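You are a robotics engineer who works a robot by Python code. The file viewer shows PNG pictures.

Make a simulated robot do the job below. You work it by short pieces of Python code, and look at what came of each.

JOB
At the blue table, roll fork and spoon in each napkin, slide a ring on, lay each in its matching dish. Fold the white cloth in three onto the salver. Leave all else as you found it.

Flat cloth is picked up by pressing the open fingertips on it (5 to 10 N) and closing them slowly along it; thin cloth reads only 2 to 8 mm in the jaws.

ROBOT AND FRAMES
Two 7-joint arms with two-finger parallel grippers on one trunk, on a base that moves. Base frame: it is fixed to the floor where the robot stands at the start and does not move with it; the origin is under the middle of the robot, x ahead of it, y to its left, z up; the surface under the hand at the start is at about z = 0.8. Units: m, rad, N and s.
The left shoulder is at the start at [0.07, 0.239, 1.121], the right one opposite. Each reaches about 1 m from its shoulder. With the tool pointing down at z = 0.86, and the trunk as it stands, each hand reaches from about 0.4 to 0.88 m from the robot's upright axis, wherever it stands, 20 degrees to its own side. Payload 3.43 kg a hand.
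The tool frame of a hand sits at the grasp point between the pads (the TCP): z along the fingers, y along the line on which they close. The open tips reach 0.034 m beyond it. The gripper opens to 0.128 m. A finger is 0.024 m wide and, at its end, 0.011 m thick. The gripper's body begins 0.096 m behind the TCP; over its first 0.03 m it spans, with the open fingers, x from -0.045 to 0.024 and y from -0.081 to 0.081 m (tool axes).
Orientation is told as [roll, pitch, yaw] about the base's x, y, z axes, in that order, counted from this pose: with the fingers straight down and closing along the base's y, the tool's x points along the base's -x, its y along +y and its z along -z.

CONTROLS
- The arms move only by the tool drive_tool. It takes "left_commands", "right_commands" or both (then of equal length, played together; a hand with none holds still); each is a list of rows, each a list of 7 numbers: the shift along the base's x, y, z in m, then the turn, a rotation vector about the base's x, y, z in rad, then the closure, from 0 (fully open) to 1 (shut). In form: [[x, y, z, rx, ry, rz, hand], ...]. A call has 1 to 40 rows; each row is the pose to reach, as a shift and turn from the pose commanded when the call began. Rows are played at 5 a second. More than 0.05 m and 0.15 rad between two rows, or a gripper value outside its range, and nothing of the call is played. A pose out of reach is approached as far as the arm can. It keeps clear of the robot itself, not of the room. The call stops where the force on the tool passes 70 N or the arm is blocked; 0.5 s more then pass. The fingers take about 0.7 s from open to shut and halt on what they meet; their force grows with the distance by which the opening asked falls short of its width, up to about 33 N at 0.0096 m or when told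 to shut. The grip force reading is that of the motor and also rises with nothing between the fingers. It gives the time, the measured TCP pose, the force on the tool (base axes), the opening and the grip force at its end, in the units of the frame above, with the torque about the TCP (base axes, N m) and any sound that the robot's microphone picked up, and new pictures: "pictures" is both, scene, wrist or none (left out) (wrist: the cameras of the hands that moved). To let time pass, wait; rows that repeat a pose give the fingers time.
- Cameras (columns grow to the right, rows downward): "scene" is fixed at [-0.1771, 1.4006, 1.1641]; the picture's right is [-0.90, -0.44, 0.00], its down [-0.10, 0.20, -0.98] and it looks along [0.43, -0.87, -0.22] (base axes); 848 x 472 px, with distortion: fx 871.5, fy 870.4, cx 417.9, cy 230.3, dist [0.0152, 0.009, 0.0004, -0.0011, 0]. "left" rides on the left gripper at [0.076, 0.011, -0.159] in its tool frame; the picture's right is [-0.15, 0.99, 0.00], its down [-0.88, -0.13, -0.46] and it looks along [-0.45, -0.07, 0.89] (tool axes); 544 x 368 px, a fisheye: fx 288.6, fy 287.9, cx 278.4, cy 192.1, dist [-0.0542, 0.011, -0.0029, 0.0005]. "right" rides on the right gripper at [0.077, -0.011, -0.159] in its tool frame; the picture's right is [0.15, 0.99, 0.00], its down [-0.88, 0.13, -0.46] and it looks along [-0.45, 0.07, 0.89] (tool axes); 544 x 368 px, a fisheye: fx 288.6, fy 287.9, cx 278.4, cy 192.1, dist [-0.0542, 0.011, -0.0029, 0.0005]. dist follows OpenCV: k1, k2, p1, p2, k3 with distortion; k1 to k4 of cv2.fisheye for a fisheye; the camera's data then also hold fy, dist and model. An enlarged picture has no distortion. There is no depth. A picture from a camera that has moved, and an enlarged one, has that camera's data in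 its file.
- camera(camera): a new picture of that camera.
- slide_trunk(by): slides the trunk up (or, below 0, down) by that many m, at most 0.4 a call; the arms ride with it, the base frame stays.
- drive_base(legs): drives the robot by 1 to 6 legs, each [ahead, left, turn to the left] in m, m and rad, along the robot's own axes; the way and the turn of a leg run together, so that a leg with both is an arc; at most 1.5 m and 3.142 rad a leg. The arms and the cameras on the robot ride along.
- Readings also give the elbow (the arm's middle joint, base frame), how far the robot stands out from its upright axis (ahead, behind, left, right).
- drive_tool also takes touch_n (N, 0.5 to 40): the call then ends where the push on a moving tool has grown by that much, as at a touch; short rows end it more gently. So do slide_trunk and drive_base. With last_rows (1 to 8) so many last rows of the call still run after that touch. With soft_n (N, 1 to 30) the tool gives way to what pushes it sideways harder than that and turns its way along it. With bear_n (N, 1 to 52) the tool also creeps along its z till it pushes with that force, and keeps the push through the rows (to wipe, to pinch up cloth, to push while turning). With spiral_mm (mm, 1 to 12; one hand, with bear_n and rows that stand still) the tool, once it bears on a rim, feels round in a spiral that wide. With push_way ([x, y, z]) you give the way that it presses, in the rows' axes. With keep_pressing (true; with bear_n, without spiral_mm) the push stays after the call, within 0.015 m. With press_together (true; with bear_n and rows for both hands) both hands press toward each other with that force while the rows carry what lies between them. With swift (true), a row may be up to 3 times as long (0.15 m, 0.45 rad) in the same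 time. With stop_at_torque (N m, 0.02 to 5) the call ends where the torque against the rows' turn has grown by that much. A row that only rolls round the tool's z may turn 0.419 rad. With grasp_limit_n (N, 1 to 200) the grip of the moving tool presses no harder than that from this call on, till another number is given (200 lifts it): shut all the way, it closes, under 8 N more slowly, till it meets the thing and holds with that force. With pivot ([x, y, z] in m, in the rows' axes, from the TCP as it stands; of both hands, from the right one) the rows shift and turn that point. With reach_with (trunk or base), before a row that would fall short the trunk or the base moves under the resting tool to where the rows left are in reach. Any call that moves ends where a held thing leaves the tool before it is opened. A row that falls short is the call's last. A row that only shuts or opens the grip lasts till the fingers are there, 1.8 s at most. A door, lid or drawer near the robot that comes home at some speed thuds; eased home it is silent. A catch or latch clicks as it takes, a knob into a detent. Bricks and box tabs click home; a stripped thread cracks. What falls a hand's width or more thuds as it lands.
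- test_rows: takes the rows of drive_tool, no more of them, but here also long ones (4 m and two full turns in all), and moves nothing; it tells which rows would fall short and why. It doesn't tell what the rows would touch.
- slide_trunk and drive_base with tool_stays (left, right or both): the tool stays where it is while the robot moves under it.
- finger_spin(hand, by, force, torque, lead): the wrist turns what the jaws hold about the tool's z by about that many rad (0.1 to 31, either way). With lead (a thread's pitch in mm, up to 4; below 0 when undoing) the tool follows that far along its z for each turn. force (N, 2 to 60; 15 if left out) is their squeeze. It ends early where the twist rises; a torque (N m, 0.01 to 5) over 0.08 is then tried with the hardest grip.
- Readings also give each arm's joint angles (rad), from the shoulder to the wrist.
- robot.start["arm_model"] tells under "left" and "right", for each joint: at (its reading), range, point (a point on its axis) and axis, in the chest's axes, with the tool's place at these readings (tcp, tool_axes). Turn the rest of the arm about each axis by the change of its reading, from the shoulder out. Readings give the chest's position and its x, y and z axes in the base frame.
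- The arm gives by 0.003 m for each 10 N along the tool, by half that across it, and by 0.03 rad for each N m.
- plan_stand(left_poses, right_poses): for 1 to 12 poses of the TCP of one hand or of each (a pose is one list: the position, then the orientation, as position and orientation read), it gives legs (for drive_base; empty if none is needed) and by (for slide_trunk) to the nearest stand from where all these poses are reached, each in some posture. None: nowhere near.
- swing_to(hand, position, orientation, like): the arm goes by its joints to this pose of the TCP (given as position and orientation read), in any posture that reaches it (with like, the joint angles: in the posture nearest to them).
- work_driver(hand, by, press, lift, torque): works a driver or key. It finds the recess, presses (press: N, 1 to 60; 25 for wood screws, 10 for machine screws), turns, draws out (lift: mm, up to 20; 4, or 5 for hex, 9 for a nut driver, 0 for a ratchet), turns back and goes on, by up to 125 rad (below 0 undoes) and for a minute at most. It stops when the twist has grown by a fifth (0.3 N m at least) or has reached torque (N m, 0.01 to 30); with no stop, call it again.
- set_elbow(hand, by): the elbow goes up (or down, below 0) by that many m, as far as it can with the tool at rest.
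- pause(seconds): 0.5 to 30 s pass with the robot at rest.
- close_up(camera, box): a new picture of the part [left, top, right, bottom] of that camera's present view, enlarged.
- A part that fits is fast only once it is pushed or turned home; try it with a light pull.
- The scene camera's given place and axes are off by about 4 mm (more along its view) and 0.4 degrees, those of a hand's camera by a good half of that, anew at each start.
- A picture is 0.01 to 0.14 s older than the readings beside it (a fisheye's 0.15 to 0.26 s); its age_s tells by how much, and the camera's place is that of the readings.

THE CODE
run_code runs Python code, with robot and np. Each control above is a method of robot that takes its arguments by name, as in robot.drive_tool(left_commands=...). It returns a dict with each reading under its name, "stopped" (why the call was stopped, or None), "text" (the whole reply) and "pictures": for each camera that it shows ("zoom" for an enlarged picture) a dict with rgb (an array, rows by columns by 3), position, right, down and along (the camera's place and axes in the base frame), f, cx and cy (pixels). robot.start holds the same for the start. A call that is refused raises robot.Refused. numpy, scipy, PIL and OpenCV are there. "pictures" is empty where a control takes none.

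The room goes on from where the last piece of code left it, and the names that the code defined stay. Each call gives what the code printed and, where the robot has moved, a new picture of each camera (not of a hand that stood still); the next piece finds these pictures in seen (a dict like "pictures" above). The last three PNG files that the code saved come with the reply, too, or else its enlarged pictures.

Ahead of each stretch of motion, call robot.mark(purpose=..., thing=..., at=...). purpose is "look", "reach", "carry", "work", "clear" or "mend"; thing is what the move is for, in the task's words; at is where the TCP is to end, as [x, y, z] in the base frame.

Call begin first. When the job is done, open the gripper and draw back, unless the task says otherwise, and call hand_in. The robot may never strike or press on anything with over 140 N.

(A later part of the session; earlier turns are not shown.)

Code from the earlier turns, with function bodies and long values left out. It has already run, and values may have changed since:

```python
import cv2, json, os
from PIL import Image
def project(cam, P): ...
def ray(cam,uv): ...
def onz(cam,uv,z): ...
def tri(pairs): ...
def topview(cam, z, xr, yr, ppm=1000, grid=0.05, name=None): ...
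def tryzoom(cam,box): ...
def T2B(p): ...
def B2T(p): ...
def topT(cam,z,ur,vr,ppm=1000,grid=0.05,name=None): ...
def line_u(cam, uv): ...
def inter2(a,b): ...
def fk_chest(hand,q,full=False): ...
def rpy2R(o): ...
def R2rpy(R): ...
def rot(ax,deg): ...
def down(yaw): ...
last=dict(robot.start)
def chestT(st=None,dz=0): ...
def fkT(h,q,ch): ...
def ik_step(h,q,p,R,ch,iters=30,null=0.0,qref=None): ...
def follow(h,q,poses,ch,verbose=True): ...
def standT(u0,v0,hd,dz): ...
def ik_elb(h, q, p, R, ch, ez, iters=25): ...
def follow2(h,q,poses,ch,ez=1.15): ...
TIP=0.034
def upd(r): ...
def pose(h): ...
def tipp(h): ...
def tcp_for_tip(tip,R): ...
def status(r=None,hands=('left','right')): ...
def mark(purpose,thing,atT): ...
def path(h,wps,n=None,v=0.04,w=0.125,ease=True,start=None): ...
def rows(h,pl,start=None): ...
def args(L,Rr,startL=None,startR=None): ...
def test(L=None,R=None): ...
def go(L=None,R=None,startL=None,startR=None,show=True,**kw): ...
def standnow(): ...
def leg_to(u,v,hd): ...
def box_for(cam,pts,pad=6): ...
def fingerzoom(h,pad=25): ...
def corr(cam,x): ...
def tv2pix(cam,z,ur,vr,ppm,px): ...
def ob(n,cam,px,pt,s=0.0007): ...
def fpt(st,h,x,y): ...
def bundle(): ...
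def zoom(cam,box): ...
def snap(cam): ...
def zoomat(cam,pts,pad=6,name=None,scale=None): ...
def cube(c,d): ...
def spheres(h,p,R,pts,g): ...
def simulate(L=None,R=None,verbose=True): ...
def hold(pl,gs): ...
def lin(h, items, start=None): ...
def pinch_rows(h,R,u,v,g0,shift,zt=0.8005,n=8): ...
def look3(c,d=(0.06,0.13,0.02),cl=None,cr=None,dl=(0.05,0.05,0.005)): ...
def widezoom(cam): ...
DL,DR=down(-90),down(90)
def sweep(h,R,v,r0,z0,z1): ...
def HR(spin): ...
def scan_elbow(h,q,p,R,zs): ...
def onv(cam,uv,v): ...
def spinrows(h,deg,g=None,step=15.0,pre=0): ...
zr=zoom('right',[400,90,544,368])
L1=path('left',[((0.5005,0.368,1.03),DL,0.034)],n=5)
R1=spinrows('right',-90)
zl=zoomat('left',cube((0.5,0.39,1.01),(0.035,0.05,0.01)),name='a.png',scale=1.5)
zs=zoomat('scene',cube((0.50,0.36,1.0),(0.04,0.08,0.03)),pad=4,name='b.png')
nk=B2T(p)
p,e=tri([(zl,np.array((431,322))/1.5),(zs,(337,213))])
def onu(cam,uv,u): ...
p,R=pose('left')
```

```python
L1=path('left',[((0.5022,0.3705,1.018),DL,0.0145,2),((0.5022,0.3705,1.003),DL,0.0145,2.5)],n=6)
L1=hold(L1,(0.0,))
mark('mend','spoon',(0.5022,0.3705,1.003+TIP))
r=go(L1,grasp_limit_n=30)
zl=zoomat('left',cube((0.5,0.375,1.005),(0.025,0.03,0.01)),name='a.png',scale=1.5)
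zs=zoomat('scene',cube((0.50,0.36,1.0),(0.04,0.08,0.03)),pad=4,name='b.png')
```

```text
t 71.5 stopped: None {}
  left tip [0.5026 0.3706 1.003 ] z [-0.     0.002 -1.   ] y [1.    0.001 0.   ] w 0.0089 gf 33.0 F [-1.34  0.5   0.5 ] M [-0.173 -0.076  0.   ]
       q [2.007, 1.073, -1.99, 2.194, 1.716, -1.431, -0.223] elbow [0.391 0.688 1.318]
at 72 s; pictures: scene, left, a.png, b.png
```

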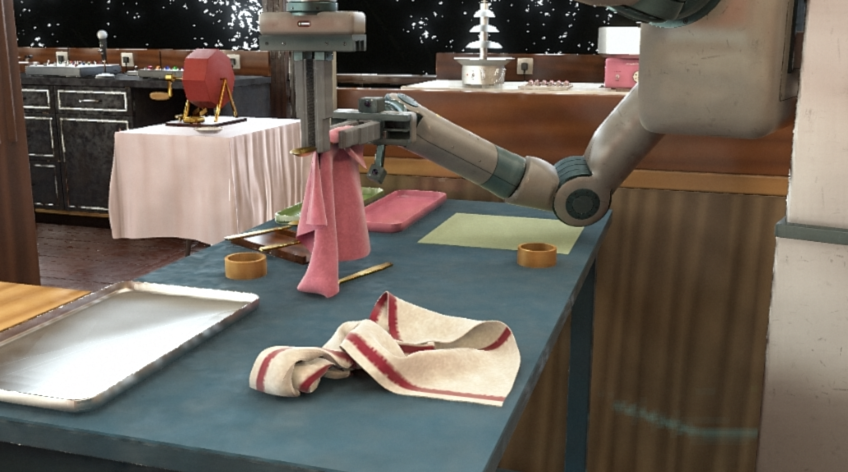

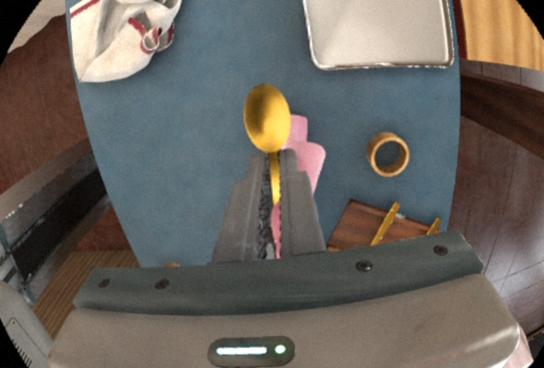

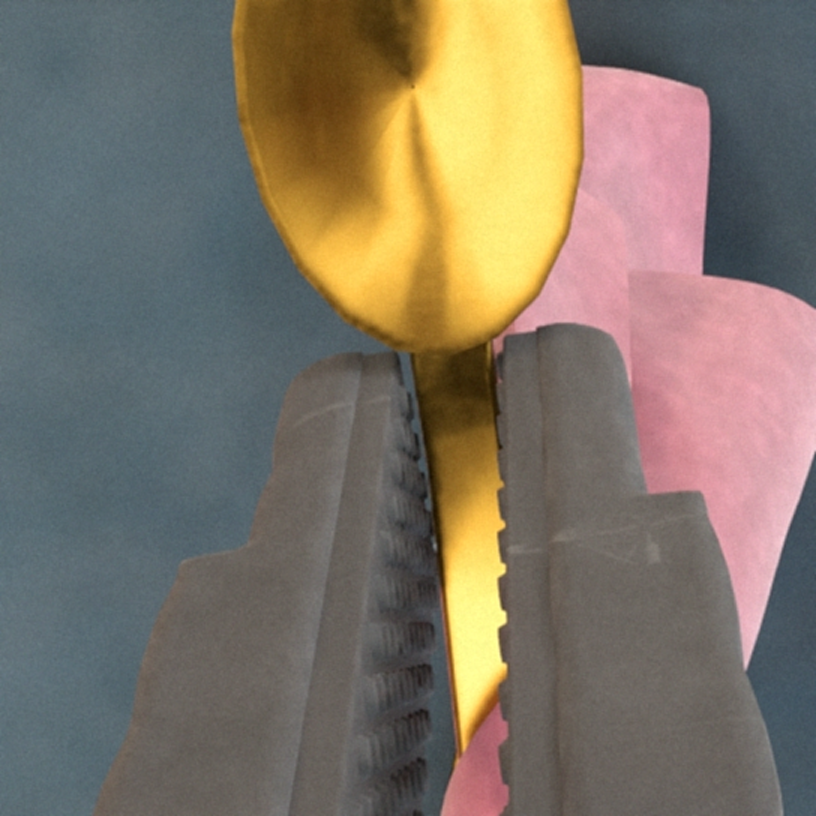

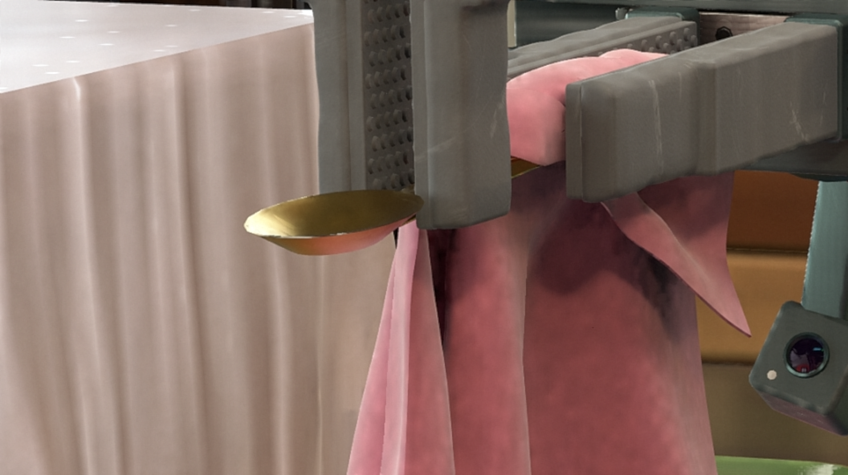

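```python
t0=tipp('right')
R1=lin('right',[(None,None,0.0)]*2)+path('right',[(t0+[0,-0.03,0.001],None,0.0)],n=6)
mark('mend','pink napkin',t0+[0,-0.03-TIP,0])
r=go(None,R1,grasp_limit_n=3,touch_n=9); status(hands=['left'])
zs=zoomat('scene',cube((0.50,0.34,0.99),(0.04,0.1,0.04)),pad=4,name='b.png')
```

```text
t 73.7 stopped: None {}
  right tip [0.5004 0.2885 1.0132] z [ 0.004  1.    -0.008] y [-1.     0.004 -0.003] w 0.0185 gf 4.2 F [ 2.09 -0.21  1.6 ] M [-0.265 -0.012  0.22 ]
       q [0.574, -0.03, -0.614, 1.581, -1.452, 1.192, 2.093] elbow [ 0.207 -0.102  0.888]
t 73.7 stopped: None {}
  left tip [0.5023 0.3703 1.0029] z [ 0.     0.002 -1.   ] y [ 1.    -0.003  0.   ] w 0.0089 gf 33.1 F [-1.27 -0.42  0.1 ] M [-0.132 -0.001 -0.09 ]
       q [2.007, 1.075, -1.988, 2.194, 1.716, -1.431, -0.227] elbow [0.391 0.688 1.318]
at 75 s; pictures: scene, right, b.png
```

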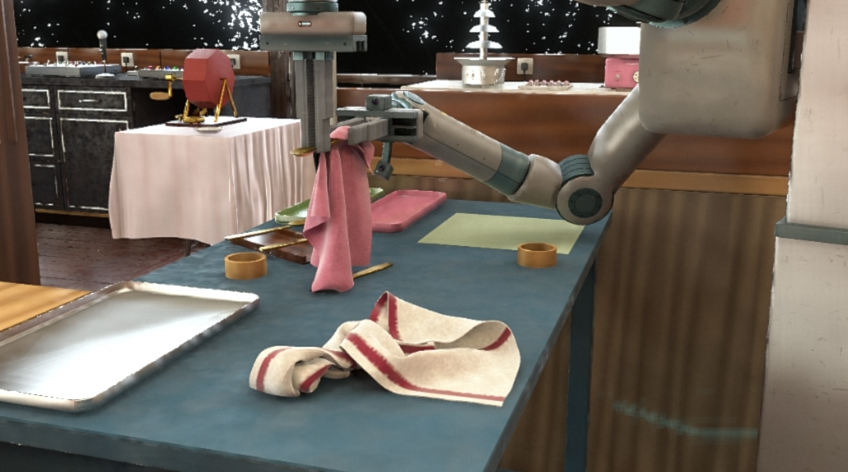

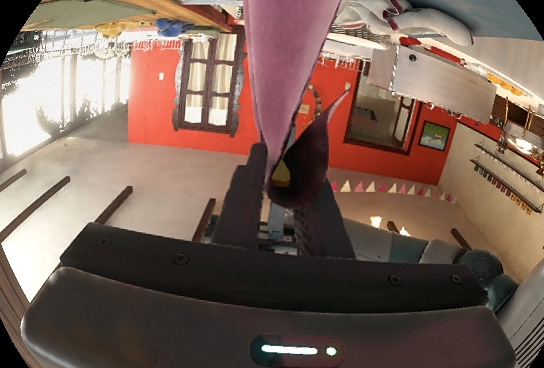

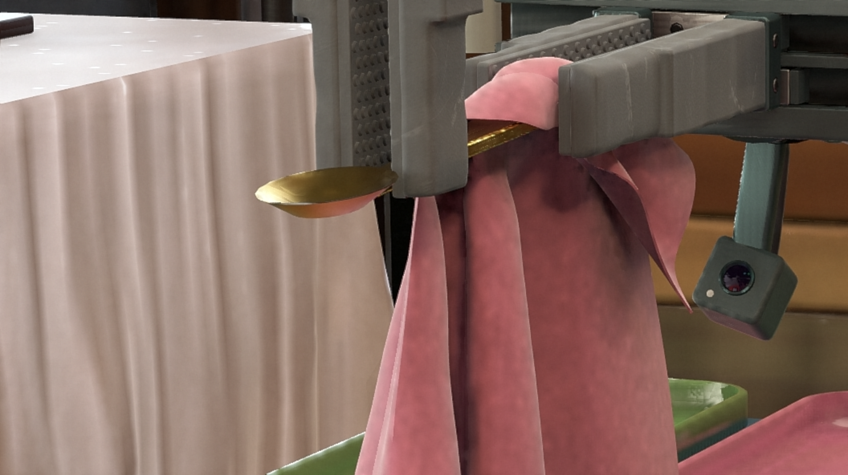

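```python
zl=zoomat('left',cube((0.5,0.35,1.005),(0.02,0.03,0.01)),name='a.png',scale=1.5)
zr=zoomat('right',cube((0.5,0.28,1.005),(0.03,0.03,0.02)),name='b.png',scale=1.5)
im=zr['rgb'].astype(float); Image.fromarray(cv2.resize((255*(im/255)**0.5).astype(np.uint8),None,fx=1.5,fy=1.5)).save('b.png')
zs=zoomat('scene',cube((0.50,0.35,1.005),(0.02,0.04,0.02)),pad=4,name='c.png')
```

```text
at 75 s; pictures: a.png, b.png, c.png
```

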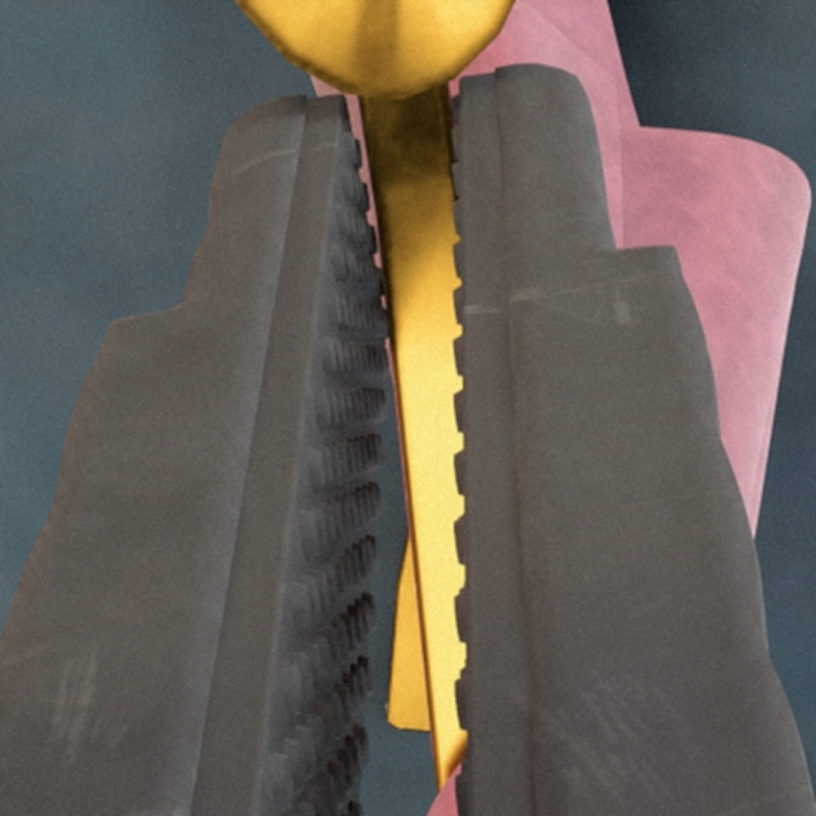

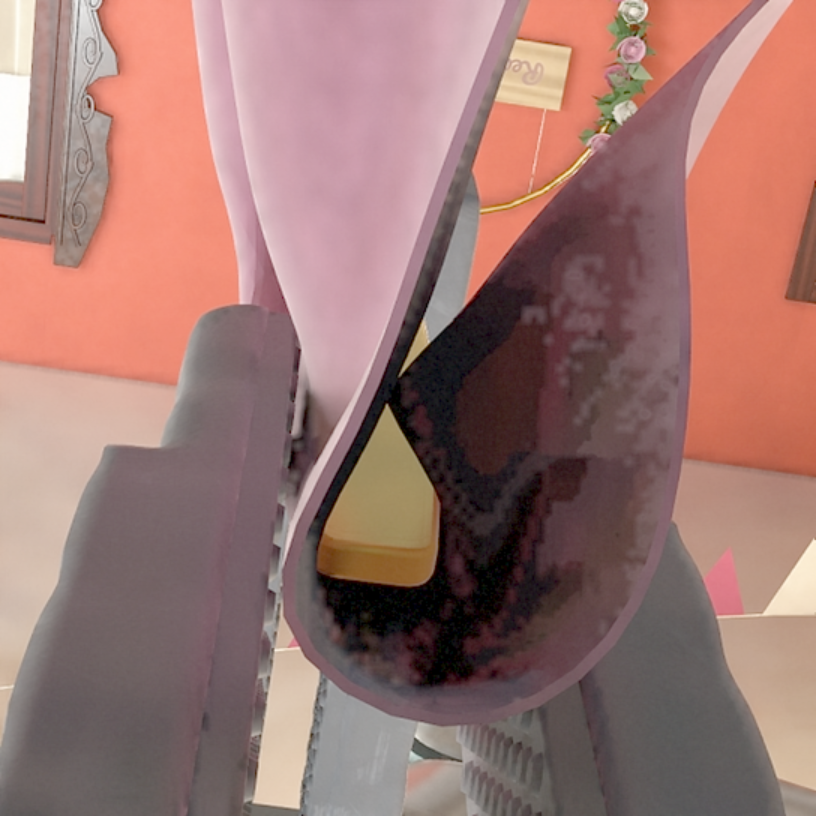

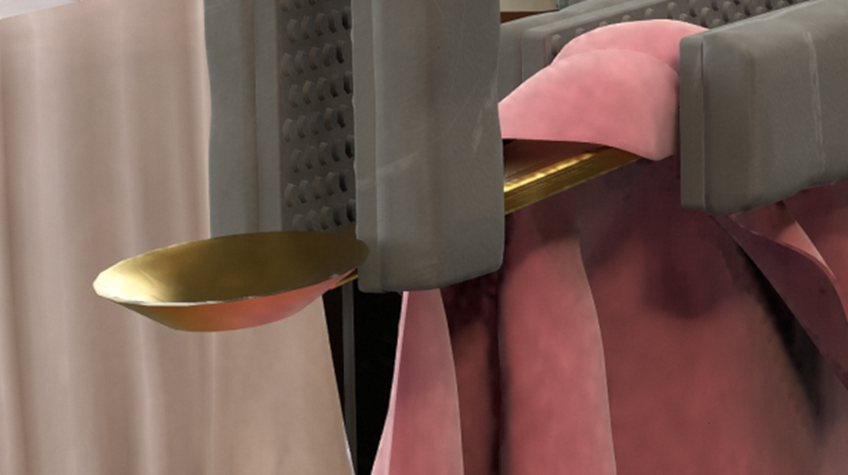

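```python
t0=tipp('right')
R1=path('right',[((t0[0],0.246,1.011),None,0.0)],n=8); R1=hold(R1,(0,0,0))
mark('mend','pink napkin',(t0[0],0.246-TIP,1.011))
r=go(None,R1,grasp_limit_n=5); status(hands=['left'])
zs=zoomat('scene',cube((0.50,0.30,0.99),(0.04,0.1,0.04)),pad=4,name='b.png')
```

```text
t 77.0 stopped: None {}
  right tip [0.5002 0.2454 1.0113] z [0.003 1.    0.   ] y [-1.     0.003 -0.002] w 0.0026 gf 28.4 F [-0.77 -1.81  1.6 ] M [-0.263 -0.002  0.36 ]
       q [0.567, 0.024, -0.559, 1.592, -1.398, 1.248, 2.073] elbow [ 0.199 -0.125  0.885]
t 77.0 stopped: None {}
  left tip [0.503  0.3707 1.0031] z [ 0.002  0.002 -1.   ] y [1.    0.006 0.002] w 0.0089 gf 32.5 F [ 2.11  0.6  -0.4 ] M [0.001 0.01  0.2  ]
       q [2.009, 1.075, -1.988, 2.194, 1.714, -1.433, -0.22] elbow [0.391 0.688 1.318]
at 78 s; pictures: scene, right, b.png
```

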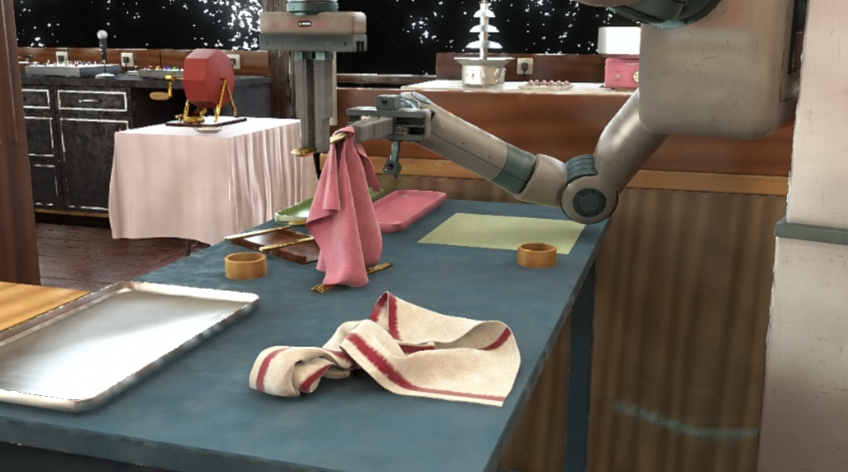

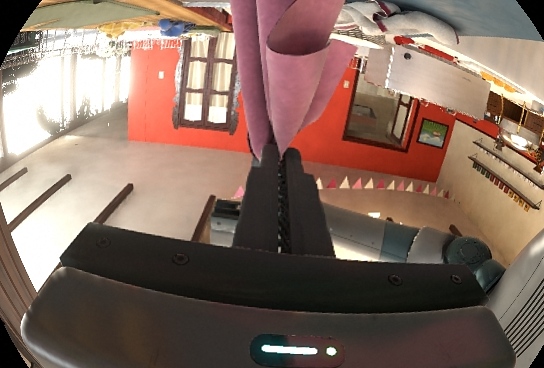

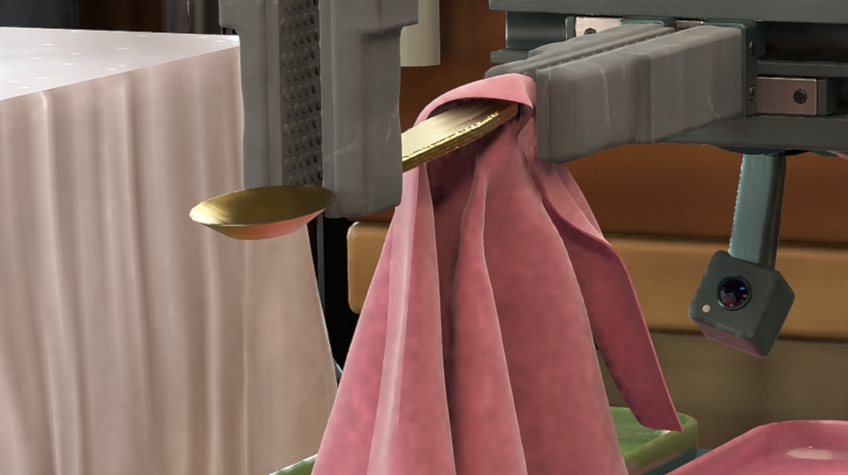

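```python
t0=tipp('right')
R1=path('right',[((t0[0],0.20,1.02),None,0.0),((0.47,0.12,1.03),rot('u',65)@DR,0.0)],n=8)
d=simulate(None,R1)
mark('mend','pink napkin',(0.47,0.09,1.044))
r=go(None,R1,grasp_limit_n=20)
r=upd(robot.slide_trunk(by=0.12)); status(r)
fe=np.array([0.467,0.180]); fn=np.array([0.505,0.302]); fd=(fn-fe)/np.linalg.norm(fn-fe); YK=np.degrees(np.arctan2(fd[1],fd[0]))-180
gp=fe+0.119*fd
L1=path('left',[((gp[0],gp[1]+0.01,0.90),down(YK),None),((gp[0],gp[1],0.835),down(YK),None)])
d=simulate(L1,None); tr=test(L1)
if min(d)>0.01 and 'every row' in tr['text']:
    mark('mend','spoon',(gp[0],gp[1],0.835+TIP))
    r=go(L1)
    zl=zoomat('left',[(0.467,0.18,0.81),(0.52,0.36,0.81)],pad=15,name='a.png',scale=1.5)
    zs=zoomat('scene',cube((0.49,0.27,0.82),(0.03,0.09,0.02)),pad=4,name='b.png')
    zr=zoomat('right',cube((0.49,0.27,0.82),(0.04,0.09,0.02)),pad=4,name='c.png')
```

```text
arm-arm min 0.124 at row 0, end 0.229; counter 0.039; lowest link z {'left': np.float64(1.117), 'right': np.float64(0.825)}
   left [ 1.97  1.08 -1.95  2.18  1.71 -1.45 -0.23] elbow [0.39 0.69 1.31]
   right [ 0.79  0.33 -0.63  1.82 -1.44  1.41  2.4 ] elbow [ 0.22 -0.26  0.96]
t 80.5 stopped: None {}
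  right tip [0.4703 0.1199 1.0297] z [-0.004  0.905 -0.426] y [-1.    -0.003  0.001] w 0.0026 gf 18.7 F [ 0.86 -1.04  0.8 ] M [-0.07   0.071  0.21 ]
       q [0.778, 0.309, -0.593, 1.829, -1.456, 1.449, 2.412] elbow [ 0.22  -0.256  0.956]
t 82.9 stopped: None {}
  left tip [0.5023 0.3709 1.1231] z [ 0.     0.002 -1.   ] y [ 1.    -0.001  0.   ] w 0.0089 gf 33.3 F [ 0.57  0.42 -0.8 ] M [-0.048  0.088 -0.01 ]
       q [2.021, 1.075, -2.007, 2.196, 1.716, -1.422, -0.229] elbow [0.39  0.688 1.441]
  right tip [0.4695 0.1202 1.1492] z [-0.003  0.905 -0.426] y [-1.    -0.003  0.001] w 0.0026 gf 18.8 F [ 0.83 -1.23  0.6 ] M [-0.034  0.045  0.2  ]
       q [0.77, 0.304, -0.585, 1.831, -1.463, 1.456, 2.412] elbow [ 0.22  -0.254  1.075]
arm-arm min 0.127 at row 7, end 0.129; counter 0.047; lowest link z {'left': np.float64(0.949), 'right': np.float64(1.013)}
   left [ 1.37  0.79 -2.02  1.93  1.19 -1.08 -0.33] elbow [0.46 0.58 1.27]
   right [ 0.79  0.32 -0.62  1.82 -1.44  1.42  2.4 ] elbow [ 0.22 -0.26  1.08]
TEST 9 0 every row is in reach
t 86.3 stopped: None {}
  left tip [0.5029 0.2926 0.8354] z [ 0.003  0.001 -1.   ] y [ 0.955 -0.296  0.003] w 0.0089 gf 33.2 F [-0.49  0.07 -0.7 ] M [ 0.004 -0.112  0.01 ]
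       q [1.464, 0.754, -2.159, 1.946, 1.203, -0.998, -0.265] elbow [0.475 0.571 1.3  ]
at 86 s; pictures: scene, right, left, a.png, b.png, c.png
```

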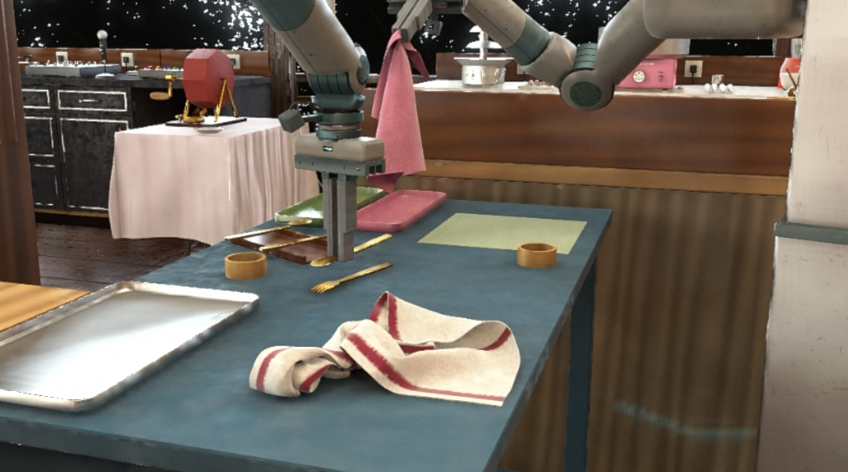

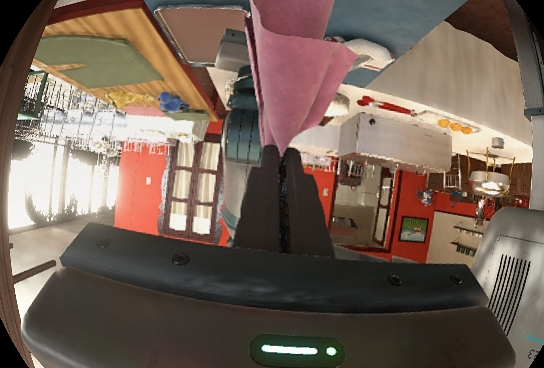

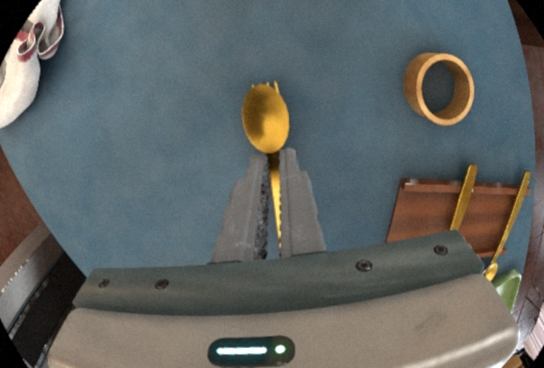

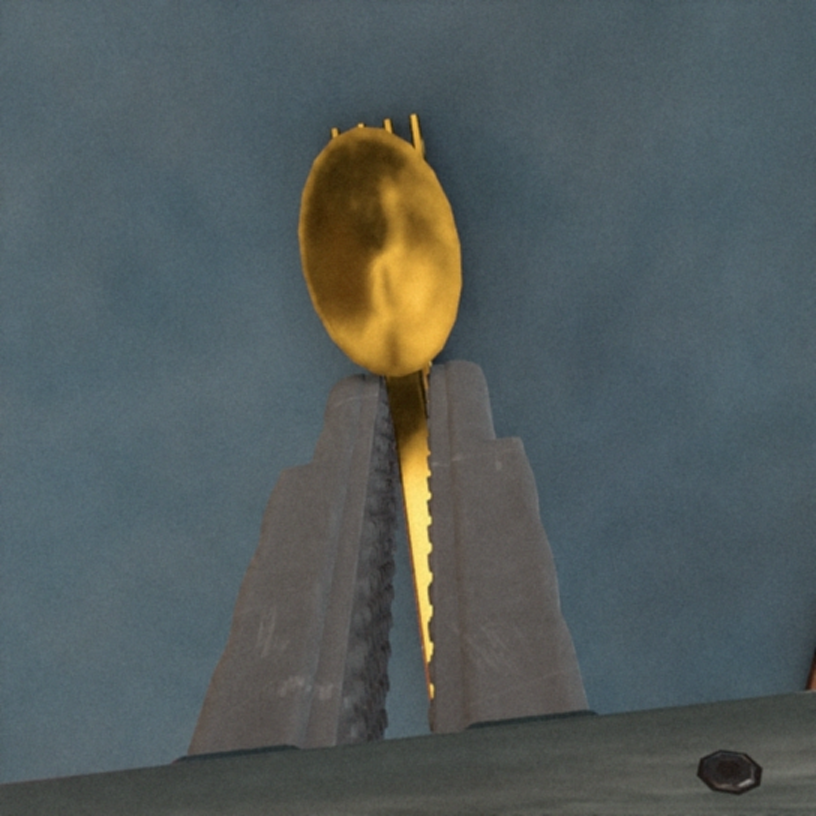

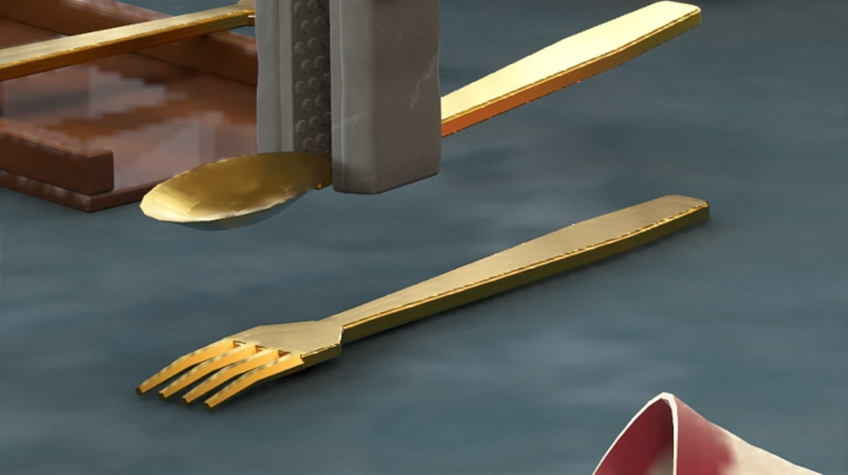

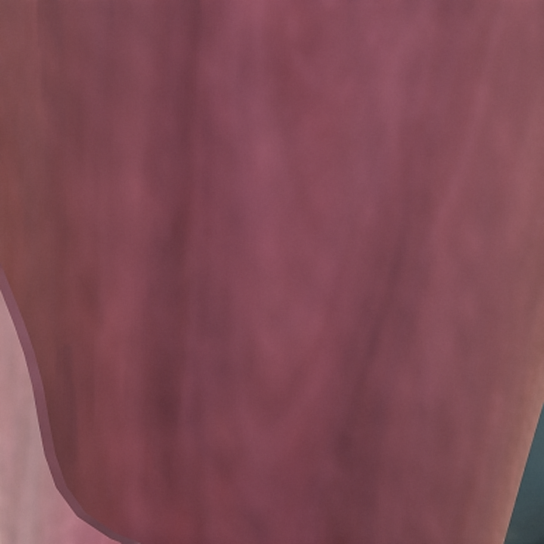

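```python
for n,a,b in (('tine far',(415,115),(138,392)),('tine near',(334,129),(208,407)),('bowl tip',(368,128),(150,218))):
    p,e=tri([(zl,np.array(a)/1.5),(zs,b)]); print(n,B2T(p),np.round(e,4))
print('fork end',B2T(onz(zs,[(688,199),(706,203),(670,195)],0.8055)),'neck',B2T(onz(zs,[(335,322)],0.809)))
p,R=pose('left'); t=tipp('left')
def onplane(cam,uv,p0,n):
    D_=B2T(ray(cam,uv)); p=B2T(cam['position']); t=((np.array(p0)-p)@n)/(D_@n); return p+D_*t[:,None]
print('spoon end',onplane(zs,[(681,5)],t,R[:,1]), 'fork in tool plane',onplane(zs,[(688,199),(335,322)],t,R[:,1]))
print(B2T(onz(zl,np.array([(368,128),(405,376)])/1.5,0.84)))
```

```text
tine far [0.5284 0.3452 0.8017] [0.0006 0.0006]
tine near [0.5109 0.3503 0.8016] [0.0008 0.0008]
bowl tip [0.5219 0.3499 0.8402] [0.0001 0.0001]
fork end [[0.467  0.181  0.8055]
 [0.462  0.183  0.8055]
 [0.472  0.1791 0.8055]] neck [[0.4997 0.3084 0.809 ]]
spoon end [[0.4684 0.1815 0.8505]] fork in tool plane [[0.4677 0.179  0.8049]
 [0.5044 0.2973 0.8055]]
[[0.5218 0.3499 0.84  ]
 [0.5068 0.3041 0.84  ]]
at 86 s; pictures: none, as the robot has not moved
```

```python
fd3=np.array([fd[0],fd[1],0]); Rl=rot(np.cross(fd3,[0,0,1]),5.3)@down(YK+0.2)
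t=tipp('left')+[-0.0018,-0.001,0]
L1=path('left',[((t[0],t[1],0.815),Rl,None)],n=4)+lin('left',[((t[0],t[1],z),Rl,None) for z in (0.812,0.809,0.806,0.804)])
mark('mend','spoon',(t[0],t[1],0.808+TIP))
r=go(L1,touch_n=3)
zl=zoomat('left',[(0.467,0.18,0.81),(0.52,0.36,0.81)],pad=15,name='a.png',scale=1.5)
zs=zoomat('scene',cube((0.49,0.27,0.81),(0.03,0.09,0.015)),pad=4,name='b.png')
```

```text
t 88.8 stopped: stopped in row 8 (left hand): the force on the tool changed by as much as was asked; the commanded pose now lies on the row's line, as far along as the tool got {}
  left tip [0.5009 0.2918 0.8068] z [ 0.024  0.085 -0.996] y [ 0.955 -0.296 -0.002] w 0.0089 gf 33.1 F [-0.25  0.34  0.  ] M [-0.034 -0.025  0.01 ]
       q [1.415, 0.675, -2.175, 1.894, 1.148, -1.054, -0.195] elbow [0.484 0.54  1.28 ]
at 89 s; pictures: scene, left, a.png, b.png
```

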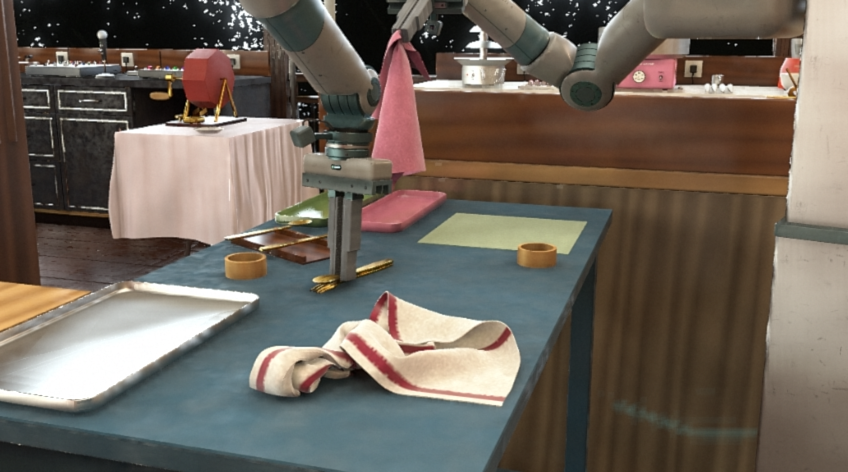

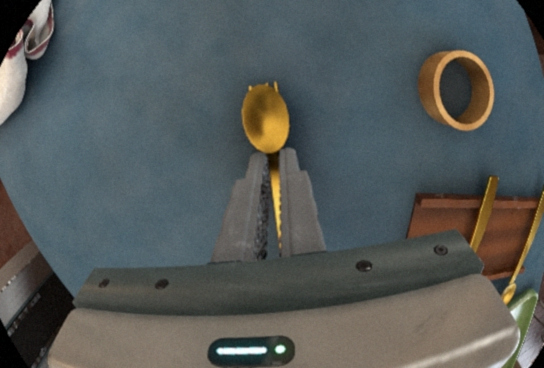

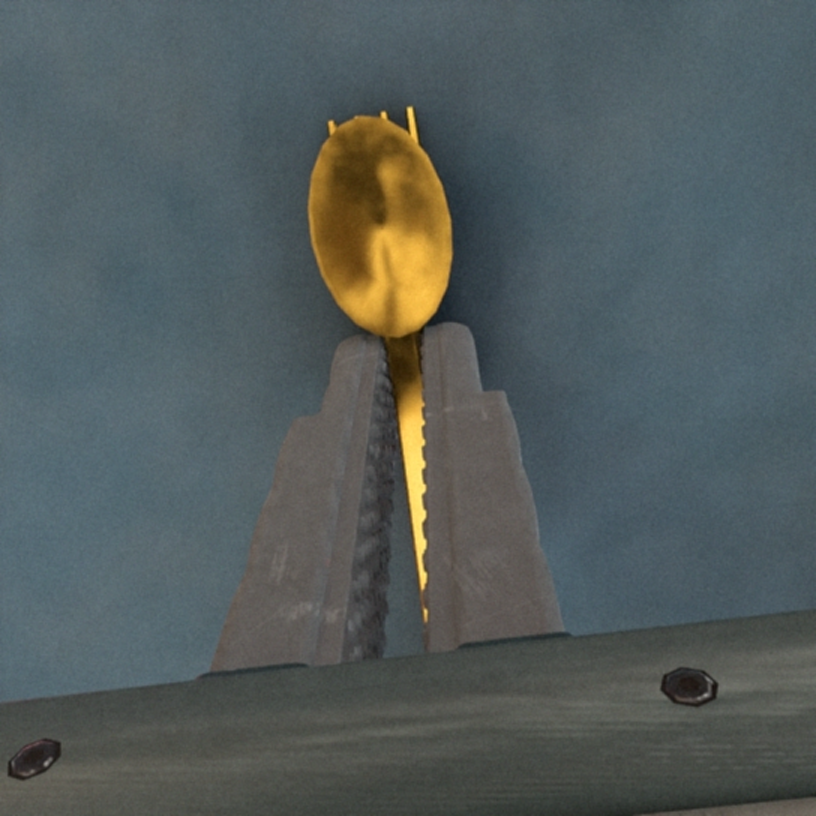

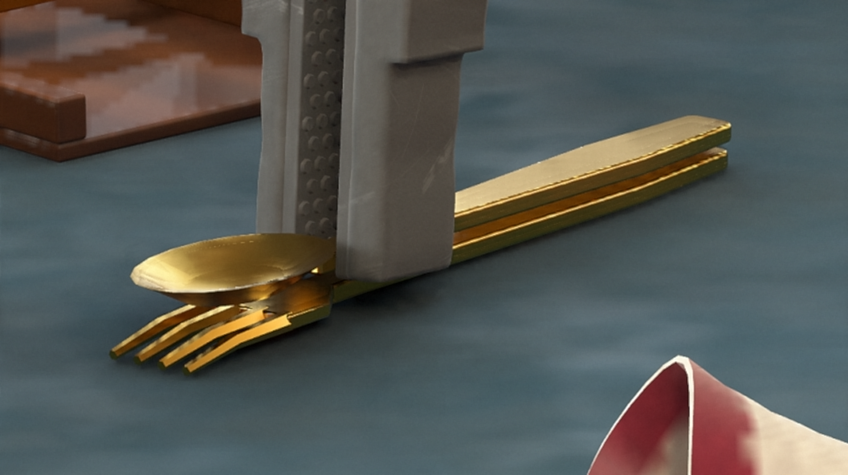

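```python
t=tipp('left'); gq=np.array([0.467,0.181])+0.074*fd; DK=down(YK+0.2)
PK=np.array([0.56,0.315])
L1=lin('left',[((t[0],t[1],0.8072),None,0.016),(None,None,0.028)])
L2=lin('left',[(((t[0]*2+gq[0])/3,(t[1]*2+gq[1])/3,0.808),rot(np.cross(fd3,[0,0,1]),3.5)@DK,0.03),(((t[0]+2*gq[0])/3,(t[1]+2*gq[1])/3,0.806),rot(np.cross(fd3,[0,0,1]),1.5)@DK,0.03),((gq[0],gq[1],0.8035),DK,0.03),((gq[0],gq[1],0.8018),DK,0.03),(None,None,0.022),(None,None,0.0),(None,None,0.0)])
mark('mend','fork and spoon',(gq[0],gq[1],0.8018+TIP))
r=go(L1+L2,grasp_limit_n=22)
if 0.010<last['left_gripper_width']<0.0145:
    L1=path('left',[((gq[0]+0.003,gq[1]+0.003,0.812),None,None,1.5),(((gq[0]+PK[0])/2,(gq[1]+PK[1])/2,0.82),down(-98),None,2),((PK[0],PK[1],0.81),DL,None,2),((PK[0],PK[1],0.8022),DL,None,1.5)])
    mark('mend','fork and spoon',(PK[0],PK[1],0.802+TIP))
    r=go(L1)
zs=zoomat('scene',cube((0.55,0.32,0.81),(0.04,0.10,0.015)),pad=4,name='b.png')
```

```text
t 92.3 stopped: None {}
  left tip [0.4887 0.2518 0.8017] z [ 0.001  0.002 -1.   ] y [ 0.957 -0.289 -0.   ] w 0.0126 gf 19.6 F [-0.02  1.22  0.  ] M [-0.148  0.022  0.02 ]
       q [1.375, 0.649, -2.126, 1.885, 1.152, -1.002, -0.178] elbow [0.485 0.53  1.267]
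t 94.6 stopped: None {}
  left tip [0.5598 0.3151 0.8022] z [ 0.007 -0.002 -1.   ] y [ 1.    -0.006  0.007] w 0.0126 gf 19.0 F [ 0.19  0.58 -0.7 ] M [-0.107  0.026  0.01 ]
       q [1.382, 0.763, -2.094, 1.73, 1.274, -0.955, -0.197] elbow [0.469 0.575 1.276]
at 95 s; pictures: scene, left, b.png
```

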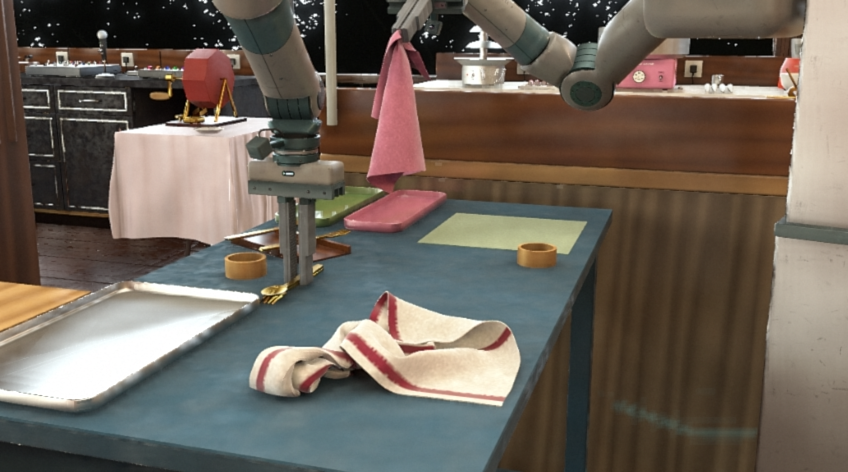

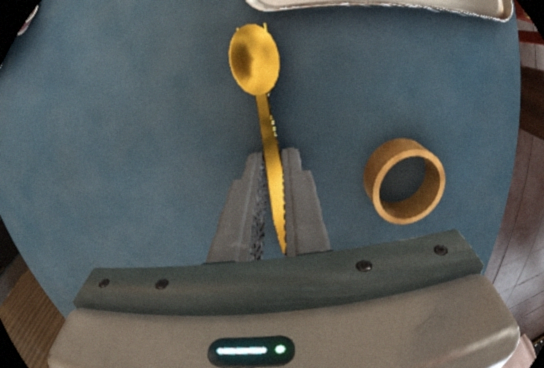

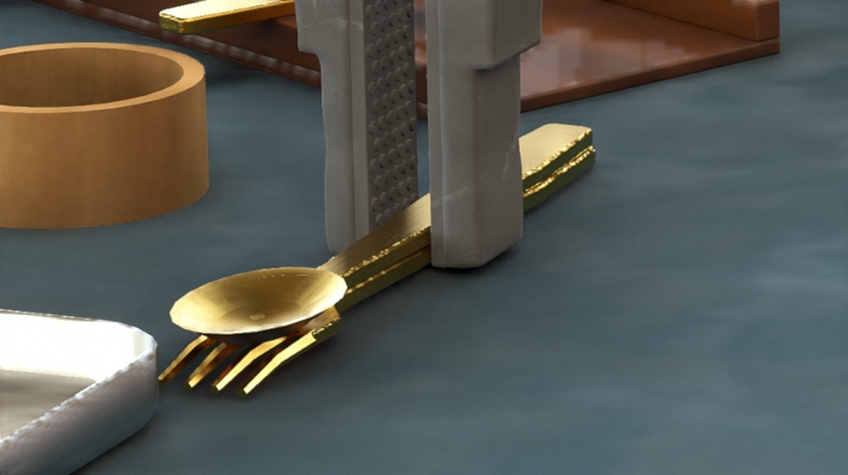

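```python
zs=zoom('scene',[300,10,500,115]); Image.fromarray(zs['rgb']).save('a.png')
zs2=zoom('scene',[300,100,500,205]); Image.fromarray(zs2['rgb']).save('b.png')
zr=zoom('right',[180,0,420,20]); Image.fromarray(zr['rgb']).save('c.png')
```

```text
at 95 s; pictures: a.png, b.png, c.png
```

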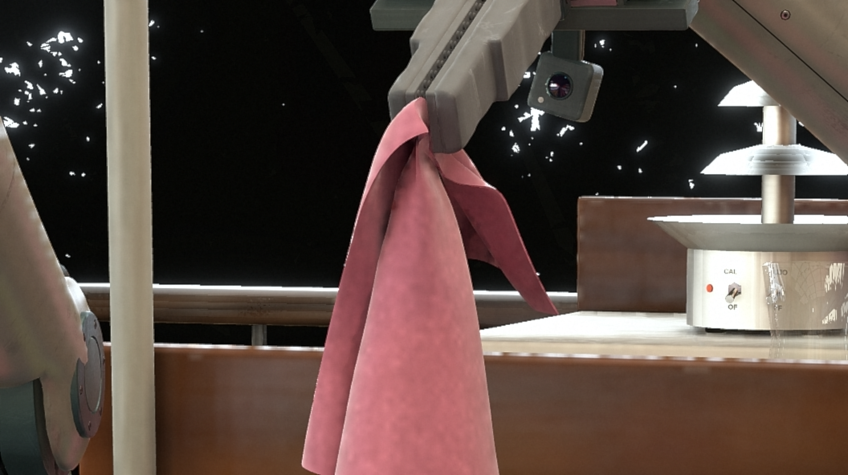

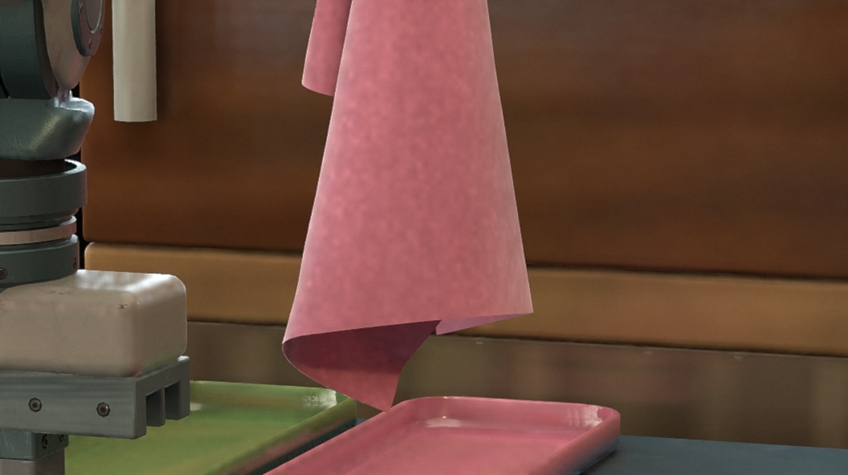

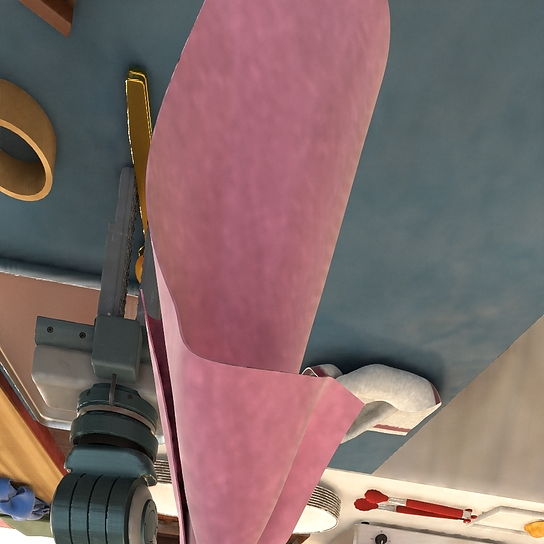

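```python
print(onv(zs2,[(388,410)],0.12),onv(zs2,[(388,410)],0.10))
t=tipp('left')
def HL(deg): return rot('u',-deg)@DL
L1=path('left',[((t[0],t[1],0.8025),None,0.024,2),((t[0],t[1],0.83),None,0.03,1.5),((0.52,0.25,0.89),HL(45),0.04),((0.495,0.185,0.905),HL(78),0.045)])
d=simulate(L1,None); tr=test(L1)
if min(d)>0.01 and 'every row' in tr['text']:
    mark('mend','pink napkin',(0.495,0.22,0.912))
    r=go(L1)
    zl=zoomat('left',cube((0.49,0.12,0.91),(0.05,0.03,0.04)),pad=5,name='a.png',scale=1.5)
    zs=zoomat('scene',cube((0.49,0.12,0.91),(0.05,0.03,0.04)),pad=4,name='b.png')
```

```text
[[0.4854 0.12   0.9039]] [[0.4924 0.1    0.8999]]
arm-arm min 0.166 at row 3, end 0.237; counter 0.043; lowest link z {'left': np.float64(0.844), 'right': np.float64(1.014)}
   left [ 0.29  0.89 -0.84  1.66  2.47 -0.68 -1.81] elbow [0.27 0.67 1.08]
   right [ 0.81  0.34 -0.65  1.82 -1.43  1.39  2.4 ] elbow [ 0.22 -0.27  1.09]
TEST 16 0 every row is in reach
t 98.7 stopped: None {}
  left tip [0.4953 0.1854 0.9055] z [-0.008 -0.978 -0.206] y [ 1.    -0.007 -0.006] w 0.0448 gf 0.0 F [-2.15  1.22  3.  ] M [ 0.675 -0.018  0.31 ]
       q [0.377, 0.932, -0.972, 1.665, 2.601, -0.641, -1.901] elbow [0.29  0.68  1.102]
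at 99 s; pictures: scene, left, a.png, b.png
```

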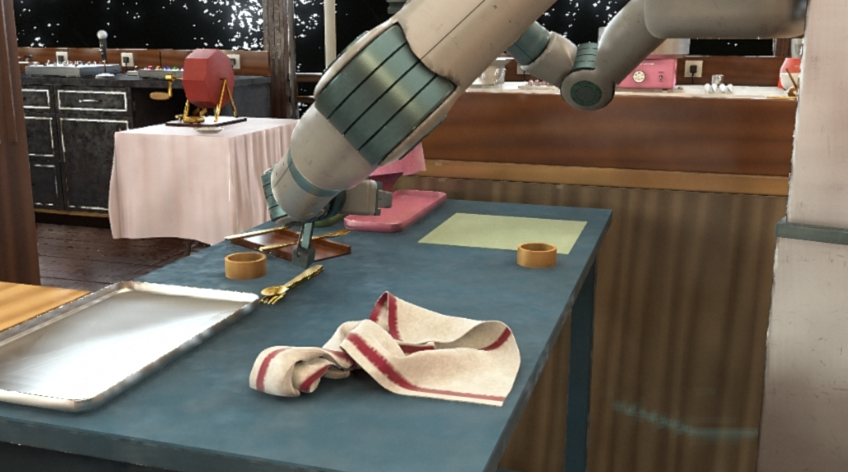

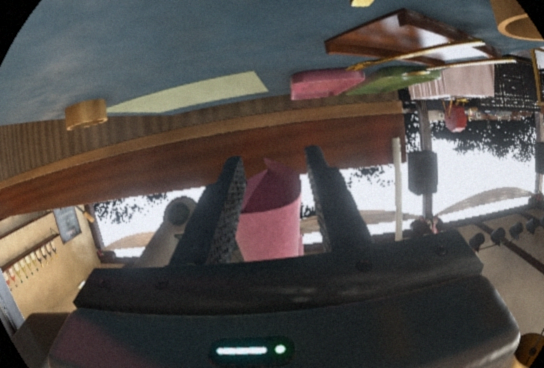

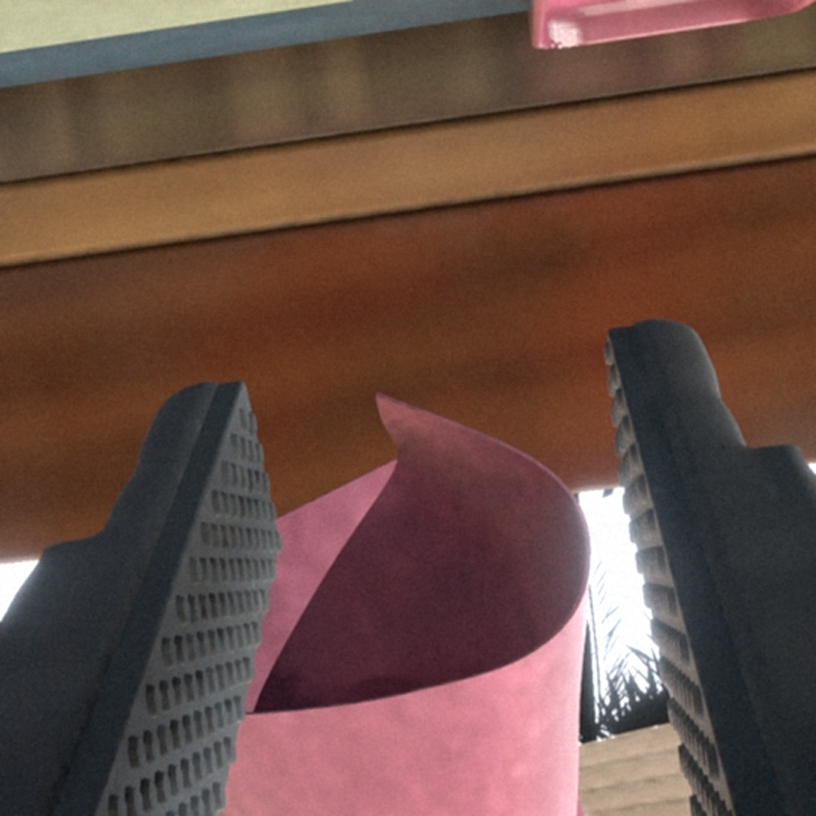

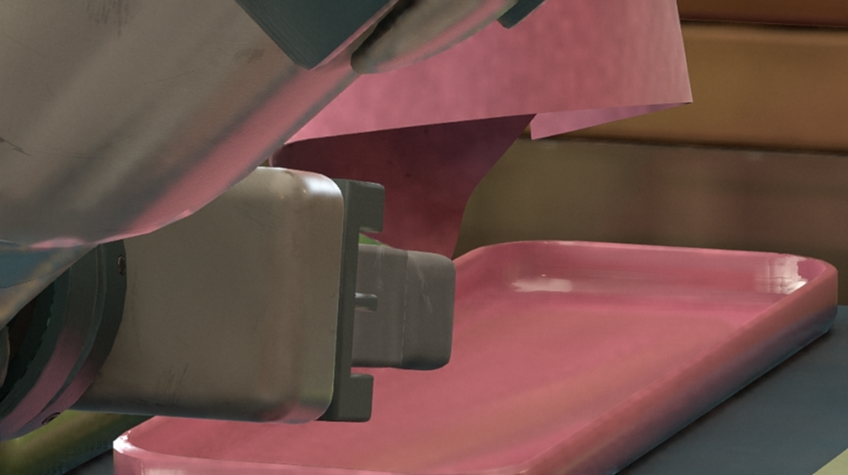

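```python
p,e=tri([(zl,np.array((378,393))/1.5),(zs2,(388,410))]); cn=B2T(p); print(cn,e)
p,e=tri([(zl,np.array((590,560))/1.5),(zs2,(283,345))]); print(B2T(p),e)
p,e=tri([(zl,np.array((399,460))/1.5),(zs2,(401,370))]); print(B2T(p),e)
```

```text
[0.4825 0.1285 0.9057] [0.00020138154053102073, 0.00020138154053098725]
[0.5138 0.1542 0.9321] [0.0006905395808034637, 0.0006905395808032925]
[0.4825 0.1147 0.9191] [0.0008107472796057791, 0.0008107472796059155]
at 99 s; pictures: none, as the robot has not moved
```

```python
L1=path('left',[((0.4885,0.109,0.909),HL(78),0.045)],n=5)
L1=hold(L1,(0.03,0.015,0.0))
mark('mend','pink napkin',(0.4885,0.142,0.916))
r=go(L1,grasp_limit_n=22)
zl=zoomat('left',cube((0.49,0.12,0.915),(0.04,0.03,0.03)),pad=5,name='a.png',scale=1.5)
```

```text
t 102.0 stopped: None {}
  left tip [0.4886 0.1086 0.9089] z [ 0.    -0.978 -0.206] y [1.    0.    0.001] w 0.0019 gf 25.2 F [-3.02  1.45  2.8 ] M [ 0.608 -0.059  0.46 ]
       q [0.4, 0.803, -0.969, 1.707, 2.367, -0.524, -1.693] elbow [0.3   0.637 1.068]
at 102 s; pictures: scene, left, a.png
```

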